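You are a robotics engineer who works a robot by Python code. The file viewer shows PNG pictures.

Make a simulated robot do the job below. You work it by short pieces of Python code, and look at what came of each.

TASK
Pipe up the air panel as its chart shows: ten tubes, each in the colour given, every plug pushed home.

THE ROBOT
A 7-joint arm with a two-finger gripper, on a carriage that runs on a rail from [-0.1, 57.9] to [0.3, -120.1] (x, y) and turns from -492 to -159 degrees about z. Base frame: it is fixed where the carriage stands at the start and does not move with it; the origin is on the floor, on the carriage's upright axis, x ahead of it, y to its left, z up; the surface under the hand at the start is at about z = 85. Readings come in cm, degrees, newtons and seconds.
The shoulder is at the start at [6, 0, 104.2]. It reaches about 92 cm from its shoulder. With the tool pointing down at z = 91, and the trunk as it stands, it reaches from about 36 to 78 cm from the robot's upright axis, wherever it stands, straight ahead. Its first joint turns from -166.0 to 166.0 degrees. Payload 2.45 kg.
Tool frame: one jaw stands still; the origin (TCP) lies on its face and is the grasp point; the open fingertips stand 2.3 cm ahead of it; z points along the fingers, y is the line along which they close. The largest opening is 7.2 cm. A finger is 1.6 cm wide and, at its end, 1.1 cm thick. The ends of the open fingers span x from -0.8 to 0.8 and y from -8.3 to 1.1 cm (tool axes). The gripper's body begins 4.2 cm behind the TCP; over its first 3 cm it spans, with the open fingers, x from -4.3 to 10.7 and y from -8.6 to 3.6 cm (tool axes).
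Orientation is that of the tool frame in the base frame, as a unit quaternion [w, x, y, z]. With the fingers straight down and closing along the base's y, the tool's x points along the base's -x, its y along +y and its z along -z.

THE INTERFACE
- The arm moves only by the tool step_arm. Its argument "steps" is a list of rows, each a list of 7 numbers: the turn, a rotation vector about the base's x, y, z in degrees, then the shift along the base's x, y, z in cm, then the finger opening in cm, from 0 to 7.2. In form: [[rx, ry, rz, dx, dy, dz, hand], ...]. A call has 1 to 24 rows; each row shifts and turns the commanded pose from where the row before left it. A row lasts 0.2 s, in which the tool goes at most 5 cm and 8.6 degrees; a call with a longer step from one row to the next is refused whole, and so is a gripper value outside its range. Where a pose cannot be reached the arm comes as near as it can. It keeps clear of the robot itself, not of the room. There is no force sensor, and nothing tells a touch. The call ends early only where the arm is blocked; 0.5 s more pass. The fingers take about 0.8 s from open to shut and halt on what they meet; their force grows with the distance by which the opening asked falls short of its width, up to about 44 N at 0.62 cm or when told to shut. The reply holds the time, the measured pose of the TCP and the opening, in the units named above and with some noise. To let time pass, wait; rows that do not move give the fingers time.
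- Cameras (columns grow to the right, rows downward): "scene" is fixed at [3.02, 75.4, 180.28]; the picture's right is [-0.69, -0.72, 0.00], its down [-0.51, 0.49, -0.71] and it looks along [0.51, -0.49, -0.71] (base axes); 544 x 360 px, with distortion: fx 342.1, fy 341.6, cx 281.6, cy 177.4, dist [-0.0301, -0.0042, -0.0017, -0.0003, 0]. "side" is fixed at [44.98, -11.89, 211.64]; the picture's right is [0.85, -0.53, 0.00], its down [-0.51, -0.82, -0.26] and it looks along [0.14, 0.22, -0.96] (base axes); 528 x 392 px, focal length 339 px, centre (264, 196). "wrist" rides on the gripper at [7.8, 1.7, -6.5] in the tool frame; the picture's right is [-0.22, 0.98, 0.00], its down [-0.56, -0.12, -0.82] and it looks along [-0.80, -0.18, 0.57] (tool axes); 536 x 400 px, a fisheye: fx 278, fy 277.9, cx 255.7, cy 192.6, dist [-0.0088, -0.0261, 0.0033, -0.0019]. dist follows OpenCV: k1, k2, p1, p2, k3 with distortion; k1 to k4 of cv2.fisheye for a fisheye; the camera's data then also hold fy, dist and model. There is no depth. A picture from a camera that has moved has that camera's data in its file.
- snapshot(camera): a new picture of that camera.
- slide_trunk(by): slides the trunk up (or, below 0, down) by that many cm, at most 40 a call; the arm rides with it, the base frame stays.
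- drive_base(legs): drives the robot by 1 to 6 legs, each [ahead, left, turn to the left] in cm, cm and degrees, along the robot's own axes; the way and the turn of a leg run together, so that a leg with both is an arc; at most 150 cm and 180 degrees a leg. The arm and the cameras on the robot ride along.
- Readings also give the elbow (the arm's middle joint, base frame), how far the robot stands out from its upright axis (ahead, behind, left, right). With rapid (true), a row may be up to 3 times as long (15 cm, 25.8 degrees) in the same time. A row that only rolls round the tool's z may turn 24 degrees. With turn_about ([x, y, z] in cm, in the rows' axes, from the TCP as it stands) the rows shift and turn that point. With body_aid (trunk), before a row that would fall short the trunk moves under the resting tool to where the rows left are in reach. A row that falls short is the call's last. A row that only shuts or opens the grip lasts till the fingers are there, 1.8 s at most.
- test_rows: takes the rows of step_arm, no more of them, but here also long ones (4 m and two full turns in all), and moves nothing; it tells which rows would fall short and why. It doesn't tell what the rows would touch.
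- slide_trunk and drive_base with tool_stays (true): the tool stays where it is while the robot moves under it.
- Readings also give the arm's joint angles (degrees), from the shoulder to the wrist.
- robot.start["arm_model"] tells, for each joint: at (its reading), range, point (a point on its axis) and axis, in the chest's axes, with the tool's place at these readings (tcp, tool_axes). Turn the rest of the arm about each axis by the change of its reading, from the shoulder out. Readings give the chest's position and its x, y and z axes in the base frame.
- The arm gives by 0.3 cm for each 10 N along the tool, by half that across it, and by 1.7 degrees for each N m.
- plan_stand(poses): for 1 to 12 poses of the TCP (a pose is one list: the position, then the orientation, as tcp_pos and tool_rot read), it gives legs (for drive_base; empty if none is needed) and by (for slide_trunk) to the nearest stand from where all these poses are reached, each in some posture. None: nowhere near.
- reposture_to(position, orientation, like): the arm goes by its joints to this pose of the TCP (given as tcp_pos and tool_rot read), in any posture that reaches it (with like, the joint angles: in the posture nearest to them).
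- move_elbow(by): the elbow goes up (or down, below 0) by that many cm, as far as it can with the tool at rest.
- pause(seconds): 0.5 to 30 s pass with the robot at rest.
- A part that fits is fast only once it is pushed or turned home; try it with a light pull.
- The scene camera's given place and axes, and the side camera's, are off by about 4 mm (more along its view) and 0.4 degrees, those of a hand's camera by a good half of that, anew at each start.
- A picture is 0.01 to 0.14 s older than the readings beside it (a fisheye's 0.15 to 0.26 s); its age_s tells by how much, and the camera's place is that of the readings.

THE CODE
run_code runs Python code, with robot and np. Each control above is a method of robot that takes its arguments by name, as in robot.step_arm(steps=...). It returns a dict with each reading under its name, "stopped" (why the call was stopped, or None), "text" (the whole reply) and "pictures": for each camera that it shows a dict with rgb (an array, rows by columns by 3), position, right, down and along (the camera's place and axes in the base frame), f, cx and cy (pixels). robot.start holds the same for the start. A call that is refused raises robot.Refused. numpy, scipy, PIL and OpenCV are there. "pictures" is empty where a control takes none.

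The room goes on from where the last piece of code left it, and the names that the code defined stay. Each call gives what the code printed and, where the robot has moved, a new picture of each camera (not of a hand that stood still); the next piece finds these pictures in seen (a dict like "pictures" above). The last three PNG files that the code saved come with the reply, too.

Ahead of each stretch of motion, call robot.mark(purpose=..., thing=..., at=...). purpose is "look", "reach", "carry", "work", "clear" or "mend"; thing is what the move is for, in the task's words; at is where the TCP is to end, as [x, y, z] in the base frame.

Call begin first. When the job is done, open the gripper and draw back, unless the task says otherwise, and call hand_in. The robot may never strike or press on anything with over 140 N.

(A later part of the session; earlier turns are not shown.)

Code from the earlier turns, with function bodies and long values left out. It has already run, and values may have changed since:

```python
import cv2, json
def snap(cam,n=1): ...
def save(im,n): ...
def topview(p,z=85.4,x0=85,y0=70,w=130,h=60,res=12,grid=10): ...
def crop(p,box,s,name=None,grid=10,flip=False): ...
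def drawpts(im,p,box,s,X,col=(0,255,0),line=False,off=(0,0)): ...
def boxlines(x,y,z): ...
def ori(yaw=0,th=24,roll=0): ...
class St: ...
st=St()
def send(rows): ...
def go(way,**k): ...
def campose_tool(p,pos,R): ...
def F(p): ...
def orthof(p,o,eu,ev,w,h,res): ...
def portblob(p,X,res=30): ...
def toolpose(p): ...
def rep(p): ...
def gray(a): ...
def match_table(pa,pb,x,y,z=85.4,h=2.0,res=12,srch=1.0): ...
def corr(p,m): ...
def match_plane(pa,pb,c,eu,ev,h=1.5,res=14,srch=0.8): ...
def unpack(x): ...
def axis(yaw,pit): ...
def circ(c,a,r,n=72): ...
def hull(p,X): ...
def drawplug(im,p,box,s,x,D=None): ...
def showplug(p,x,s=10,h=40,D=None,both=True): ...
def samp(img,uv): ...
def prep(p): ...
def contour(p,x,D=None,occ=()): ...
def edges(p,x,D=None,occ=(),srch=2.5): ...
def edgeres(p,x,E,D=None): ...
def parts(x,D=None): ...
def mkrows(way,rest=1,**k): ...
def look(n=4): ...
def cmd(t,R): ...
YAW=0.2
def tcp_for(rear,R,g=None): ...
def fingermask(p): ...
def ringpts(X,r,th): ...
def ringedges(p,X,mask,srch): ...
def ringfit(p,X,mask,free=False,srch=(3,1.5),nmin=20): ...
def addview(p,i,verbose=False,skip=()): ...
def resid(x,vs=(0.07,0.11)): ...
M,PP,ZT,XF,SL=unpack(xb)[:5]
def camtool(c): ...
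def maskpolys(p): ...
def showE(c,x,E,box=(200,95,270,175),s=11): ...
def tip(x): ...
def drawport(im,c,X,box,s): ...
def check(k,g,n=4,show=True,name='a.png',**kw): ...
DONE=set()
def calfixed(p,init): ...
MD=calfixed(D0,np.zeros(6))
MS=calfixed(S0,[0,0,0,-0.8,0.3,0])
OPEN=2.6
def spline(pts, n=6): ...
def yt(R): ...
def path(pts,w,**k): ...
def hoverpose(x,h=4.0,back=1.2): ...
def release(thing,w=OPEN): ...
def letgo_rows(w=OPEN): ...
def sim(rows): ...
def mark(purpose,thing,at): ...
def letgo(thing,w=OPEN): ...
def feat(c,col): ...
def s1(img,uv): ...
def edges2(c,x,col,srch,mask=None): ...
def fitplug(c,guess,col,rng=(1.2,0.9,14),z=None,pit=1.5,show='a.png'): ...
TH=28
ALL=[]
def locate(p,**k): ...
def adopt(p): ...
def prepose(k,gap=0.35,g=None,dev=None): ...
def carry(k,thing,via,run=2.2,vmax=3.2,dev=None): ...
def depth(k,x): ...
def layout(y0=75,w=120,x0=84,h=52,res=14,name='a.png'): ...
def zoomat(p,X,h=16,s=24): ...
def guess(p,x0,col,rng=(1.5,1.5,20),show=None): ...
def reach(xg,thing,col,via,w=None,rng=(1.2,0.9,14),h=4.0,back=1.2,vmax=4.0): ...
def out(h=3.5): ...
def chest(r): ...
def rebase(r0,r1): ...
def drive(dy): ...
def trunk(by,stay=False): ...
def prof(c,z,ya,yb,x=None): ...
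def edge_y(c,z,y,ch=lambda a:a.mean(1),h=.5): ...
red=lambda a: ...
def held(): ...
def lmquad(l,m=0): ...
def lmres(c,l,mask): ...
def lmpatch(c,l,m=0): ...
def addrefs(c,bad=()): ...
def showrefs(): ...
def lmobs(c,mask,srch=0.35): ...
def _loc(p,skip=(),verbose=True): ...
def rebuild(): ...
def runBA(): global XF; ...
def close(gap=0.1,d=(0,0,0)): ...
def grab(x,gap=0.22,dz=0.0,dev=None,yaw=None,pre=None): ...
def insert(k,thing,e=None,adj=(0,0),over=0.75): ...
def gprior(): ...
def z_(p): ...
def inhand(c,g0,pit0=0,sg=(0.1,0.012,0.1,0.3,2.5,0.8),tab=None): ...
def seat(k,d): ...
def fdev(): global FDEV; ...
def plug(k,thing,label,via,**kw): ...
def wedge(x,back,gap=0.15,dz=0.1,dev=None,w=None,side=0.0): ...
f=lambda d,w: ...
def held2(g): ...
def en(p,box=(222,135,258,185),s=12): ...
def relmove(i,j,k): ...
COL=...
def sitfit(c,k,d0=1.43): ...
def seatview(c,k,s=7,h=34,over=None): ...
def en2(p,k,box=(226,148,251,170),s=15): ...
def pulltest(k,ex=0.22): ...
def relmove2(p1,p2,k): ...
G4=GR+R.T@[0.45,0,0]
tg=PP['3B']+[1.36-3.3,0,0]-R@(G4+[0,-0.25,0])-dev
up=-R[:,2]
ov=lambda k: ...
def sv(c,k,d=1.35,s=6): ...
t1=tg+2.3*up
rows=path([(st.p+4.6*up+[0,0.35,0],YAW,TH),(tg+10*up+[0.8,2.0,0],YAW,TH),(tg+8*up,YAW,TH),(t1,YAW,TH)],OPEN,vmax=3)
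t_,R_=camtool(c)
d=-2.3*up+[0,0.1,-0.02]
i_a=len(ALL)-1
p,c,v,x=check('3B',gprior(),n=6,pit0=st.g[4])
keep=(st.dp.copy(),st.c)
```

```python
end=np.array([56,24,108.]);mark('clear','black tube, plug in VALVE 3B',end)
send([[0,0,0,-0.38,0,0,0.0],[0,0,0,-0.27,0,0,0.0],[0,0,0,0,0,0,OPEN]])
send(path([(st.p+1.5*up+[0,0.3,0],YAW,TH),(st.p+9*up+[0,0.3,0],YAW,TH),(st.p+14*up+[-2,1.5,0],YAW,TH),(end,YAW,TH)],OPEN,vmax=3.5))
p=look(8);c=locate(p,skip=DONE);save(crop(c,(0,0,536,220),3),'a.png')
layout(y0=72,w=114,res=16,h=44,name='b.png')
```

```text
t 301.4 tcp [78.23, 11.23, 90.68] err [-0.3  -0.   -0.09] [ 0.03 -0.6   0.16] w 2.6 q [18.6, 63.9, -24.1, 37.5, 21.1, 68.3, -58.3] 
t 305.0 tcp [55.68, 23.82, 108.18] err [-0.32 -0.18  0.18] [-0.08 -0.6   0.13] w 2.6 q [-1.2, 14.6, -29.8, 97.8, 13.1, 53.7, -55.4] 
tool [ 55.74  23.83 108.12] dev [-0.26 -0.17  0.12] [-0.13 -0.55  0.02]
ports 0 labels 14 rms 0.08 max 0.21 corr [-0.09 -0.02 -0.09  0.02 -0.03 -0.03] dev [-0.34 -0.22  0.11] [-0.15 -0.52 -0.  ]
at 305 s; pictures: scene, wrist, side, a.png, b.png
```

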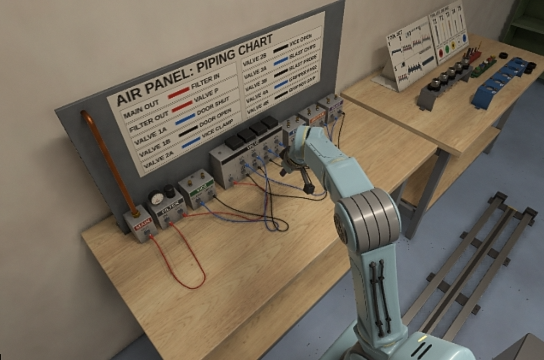

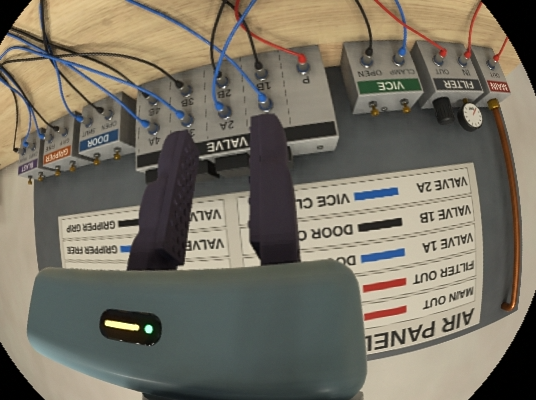

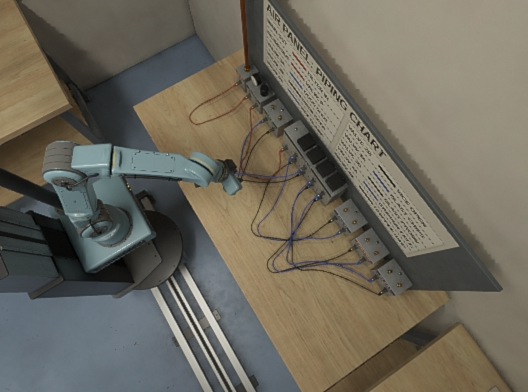

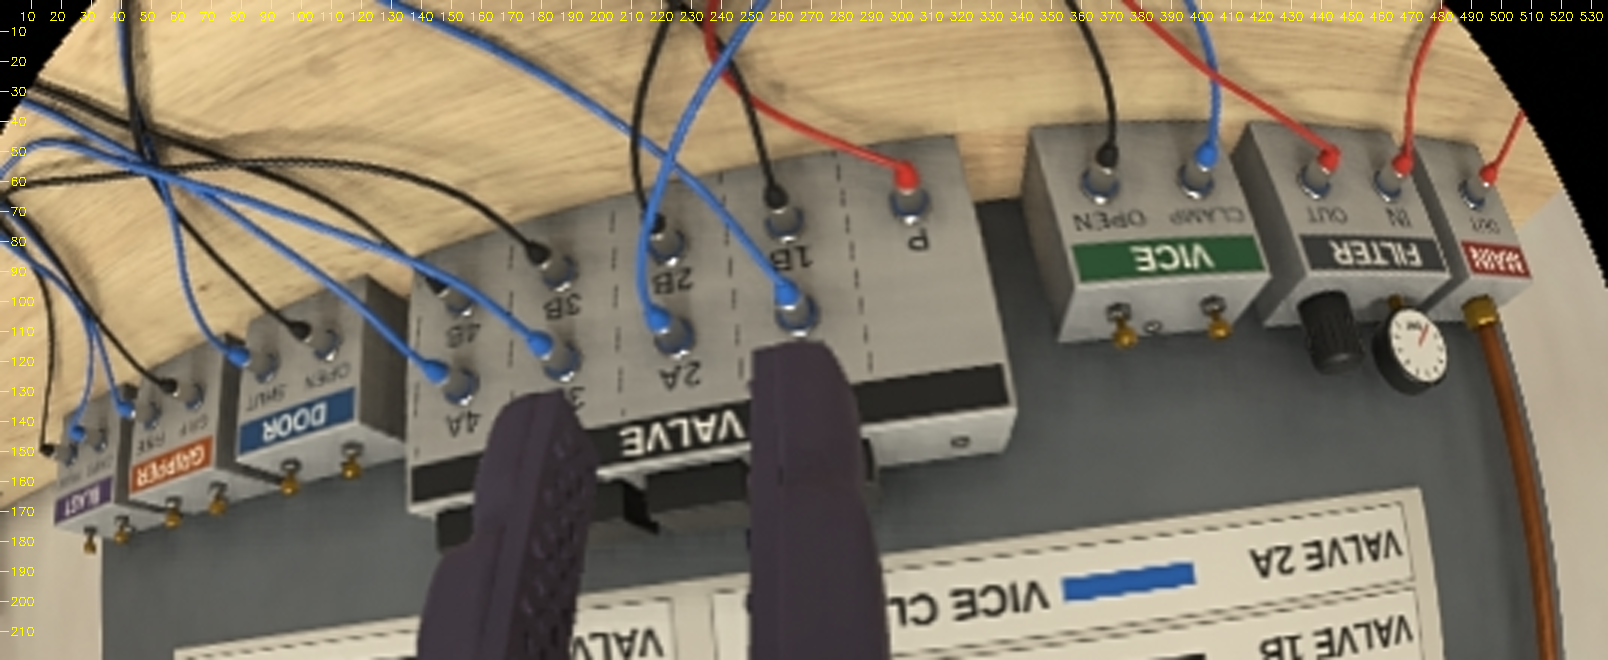

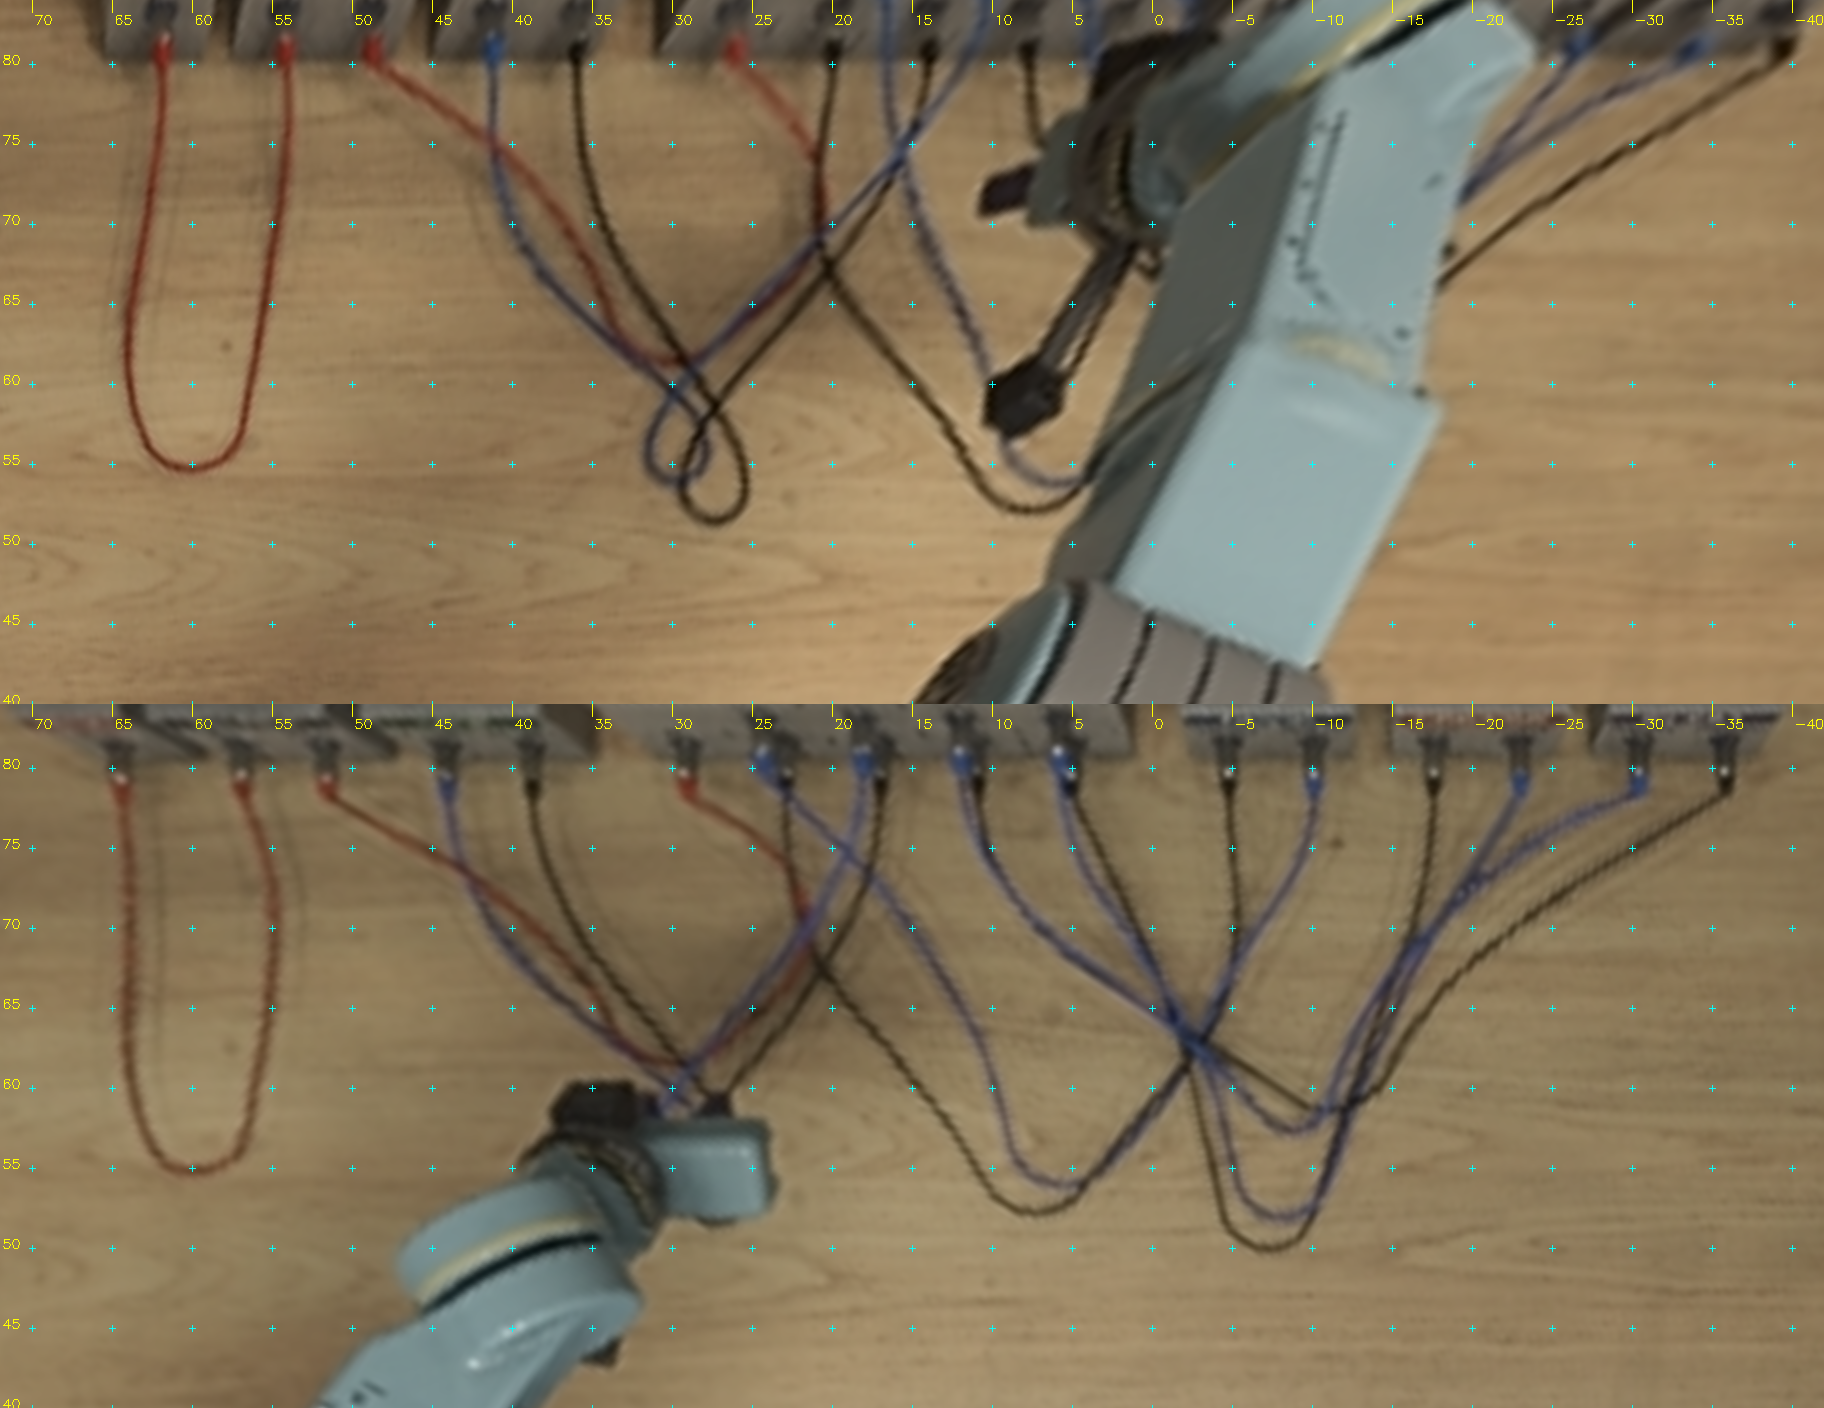

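```python
out_=[]
for k in PP:
    a_=sitfit(c,k);out_.append(f"{k}:{COL[k]} "+('-' if a_ is None else f'{a_[0][0]:.2f}'))
print(', '.join(out_))
S=corr(snap('scene',12),MS);im=np.clip(S['rgb'],0,255).astype(np.uint8)
src=np.float32([[104,88],[326,12],[322,92],[140,178]]);dst=np.float32([[20,20],[1580,20],[1580,520],[20,520]])
save(cv2.warpPerspective(im,cv2.getPerspectiveTransform(src,dst),(1600,560),flags=cv2.INTER_CUBIC),'a.png')
save(np.vstack([topview(p_,z=89,x0=83,y0=67,w=106,h=10,res=17,grid=5) for p_ in(corr(snap('side',12),MD),)]),'b.png')
```

```text
MAIN:red -, FIN:red 1.29, FOUT:red 1.36, CLAMP:blue 1.32, VOPEN:black 1.20, P:red 1.29, 1B:black 1.26, 2B:black 1.25, 3B:black 1.33, 4B:black -, 1A:blue 1.21, 2A:blue 1.21, 3A:blue 1.14, 4A:blue 1.18, DOPEN:black 1.19, DSHUT:blue 1.15, GRIP:black -, FREE:blue -, CHIPS:blue -, PROBE:black -
at 305 s; pictures: a.png, b.png
```

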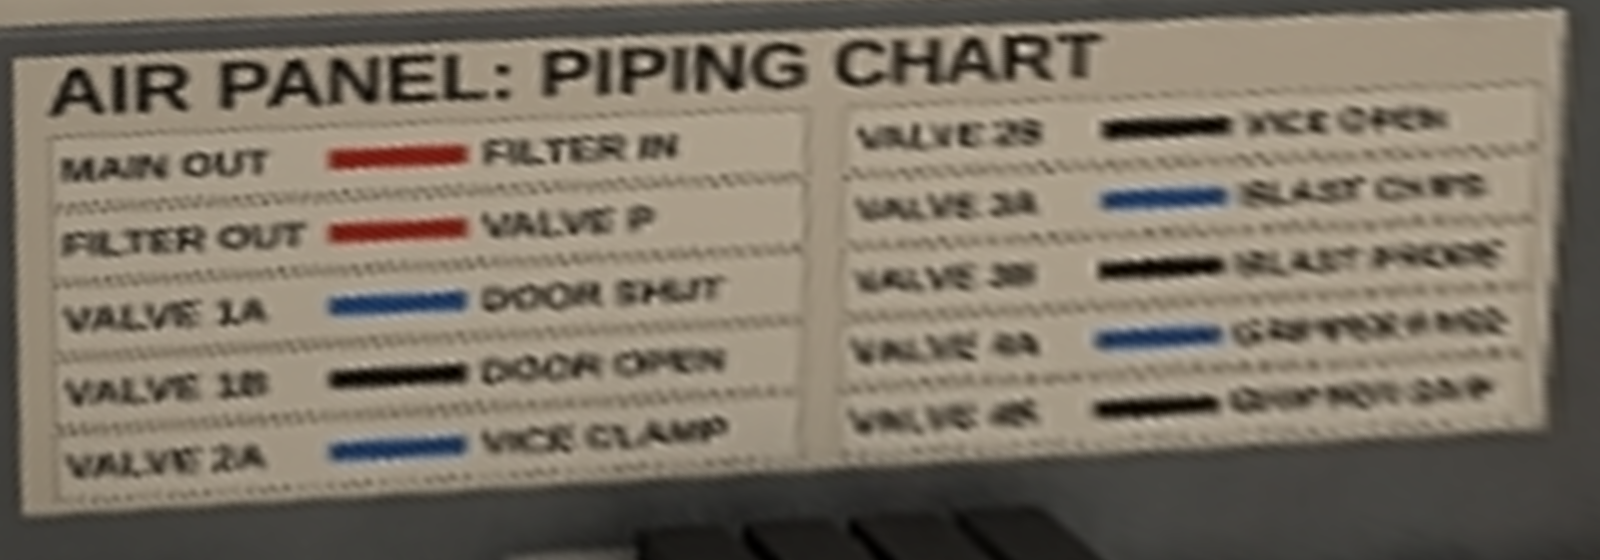

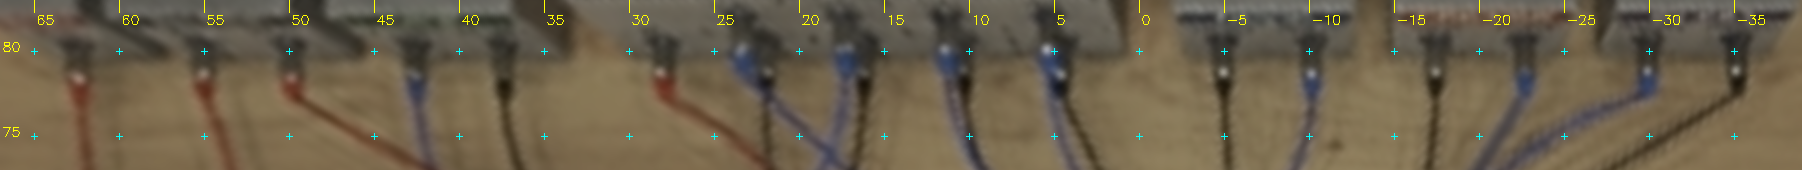

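Request:
hand_in()

```text
Handed in.
```

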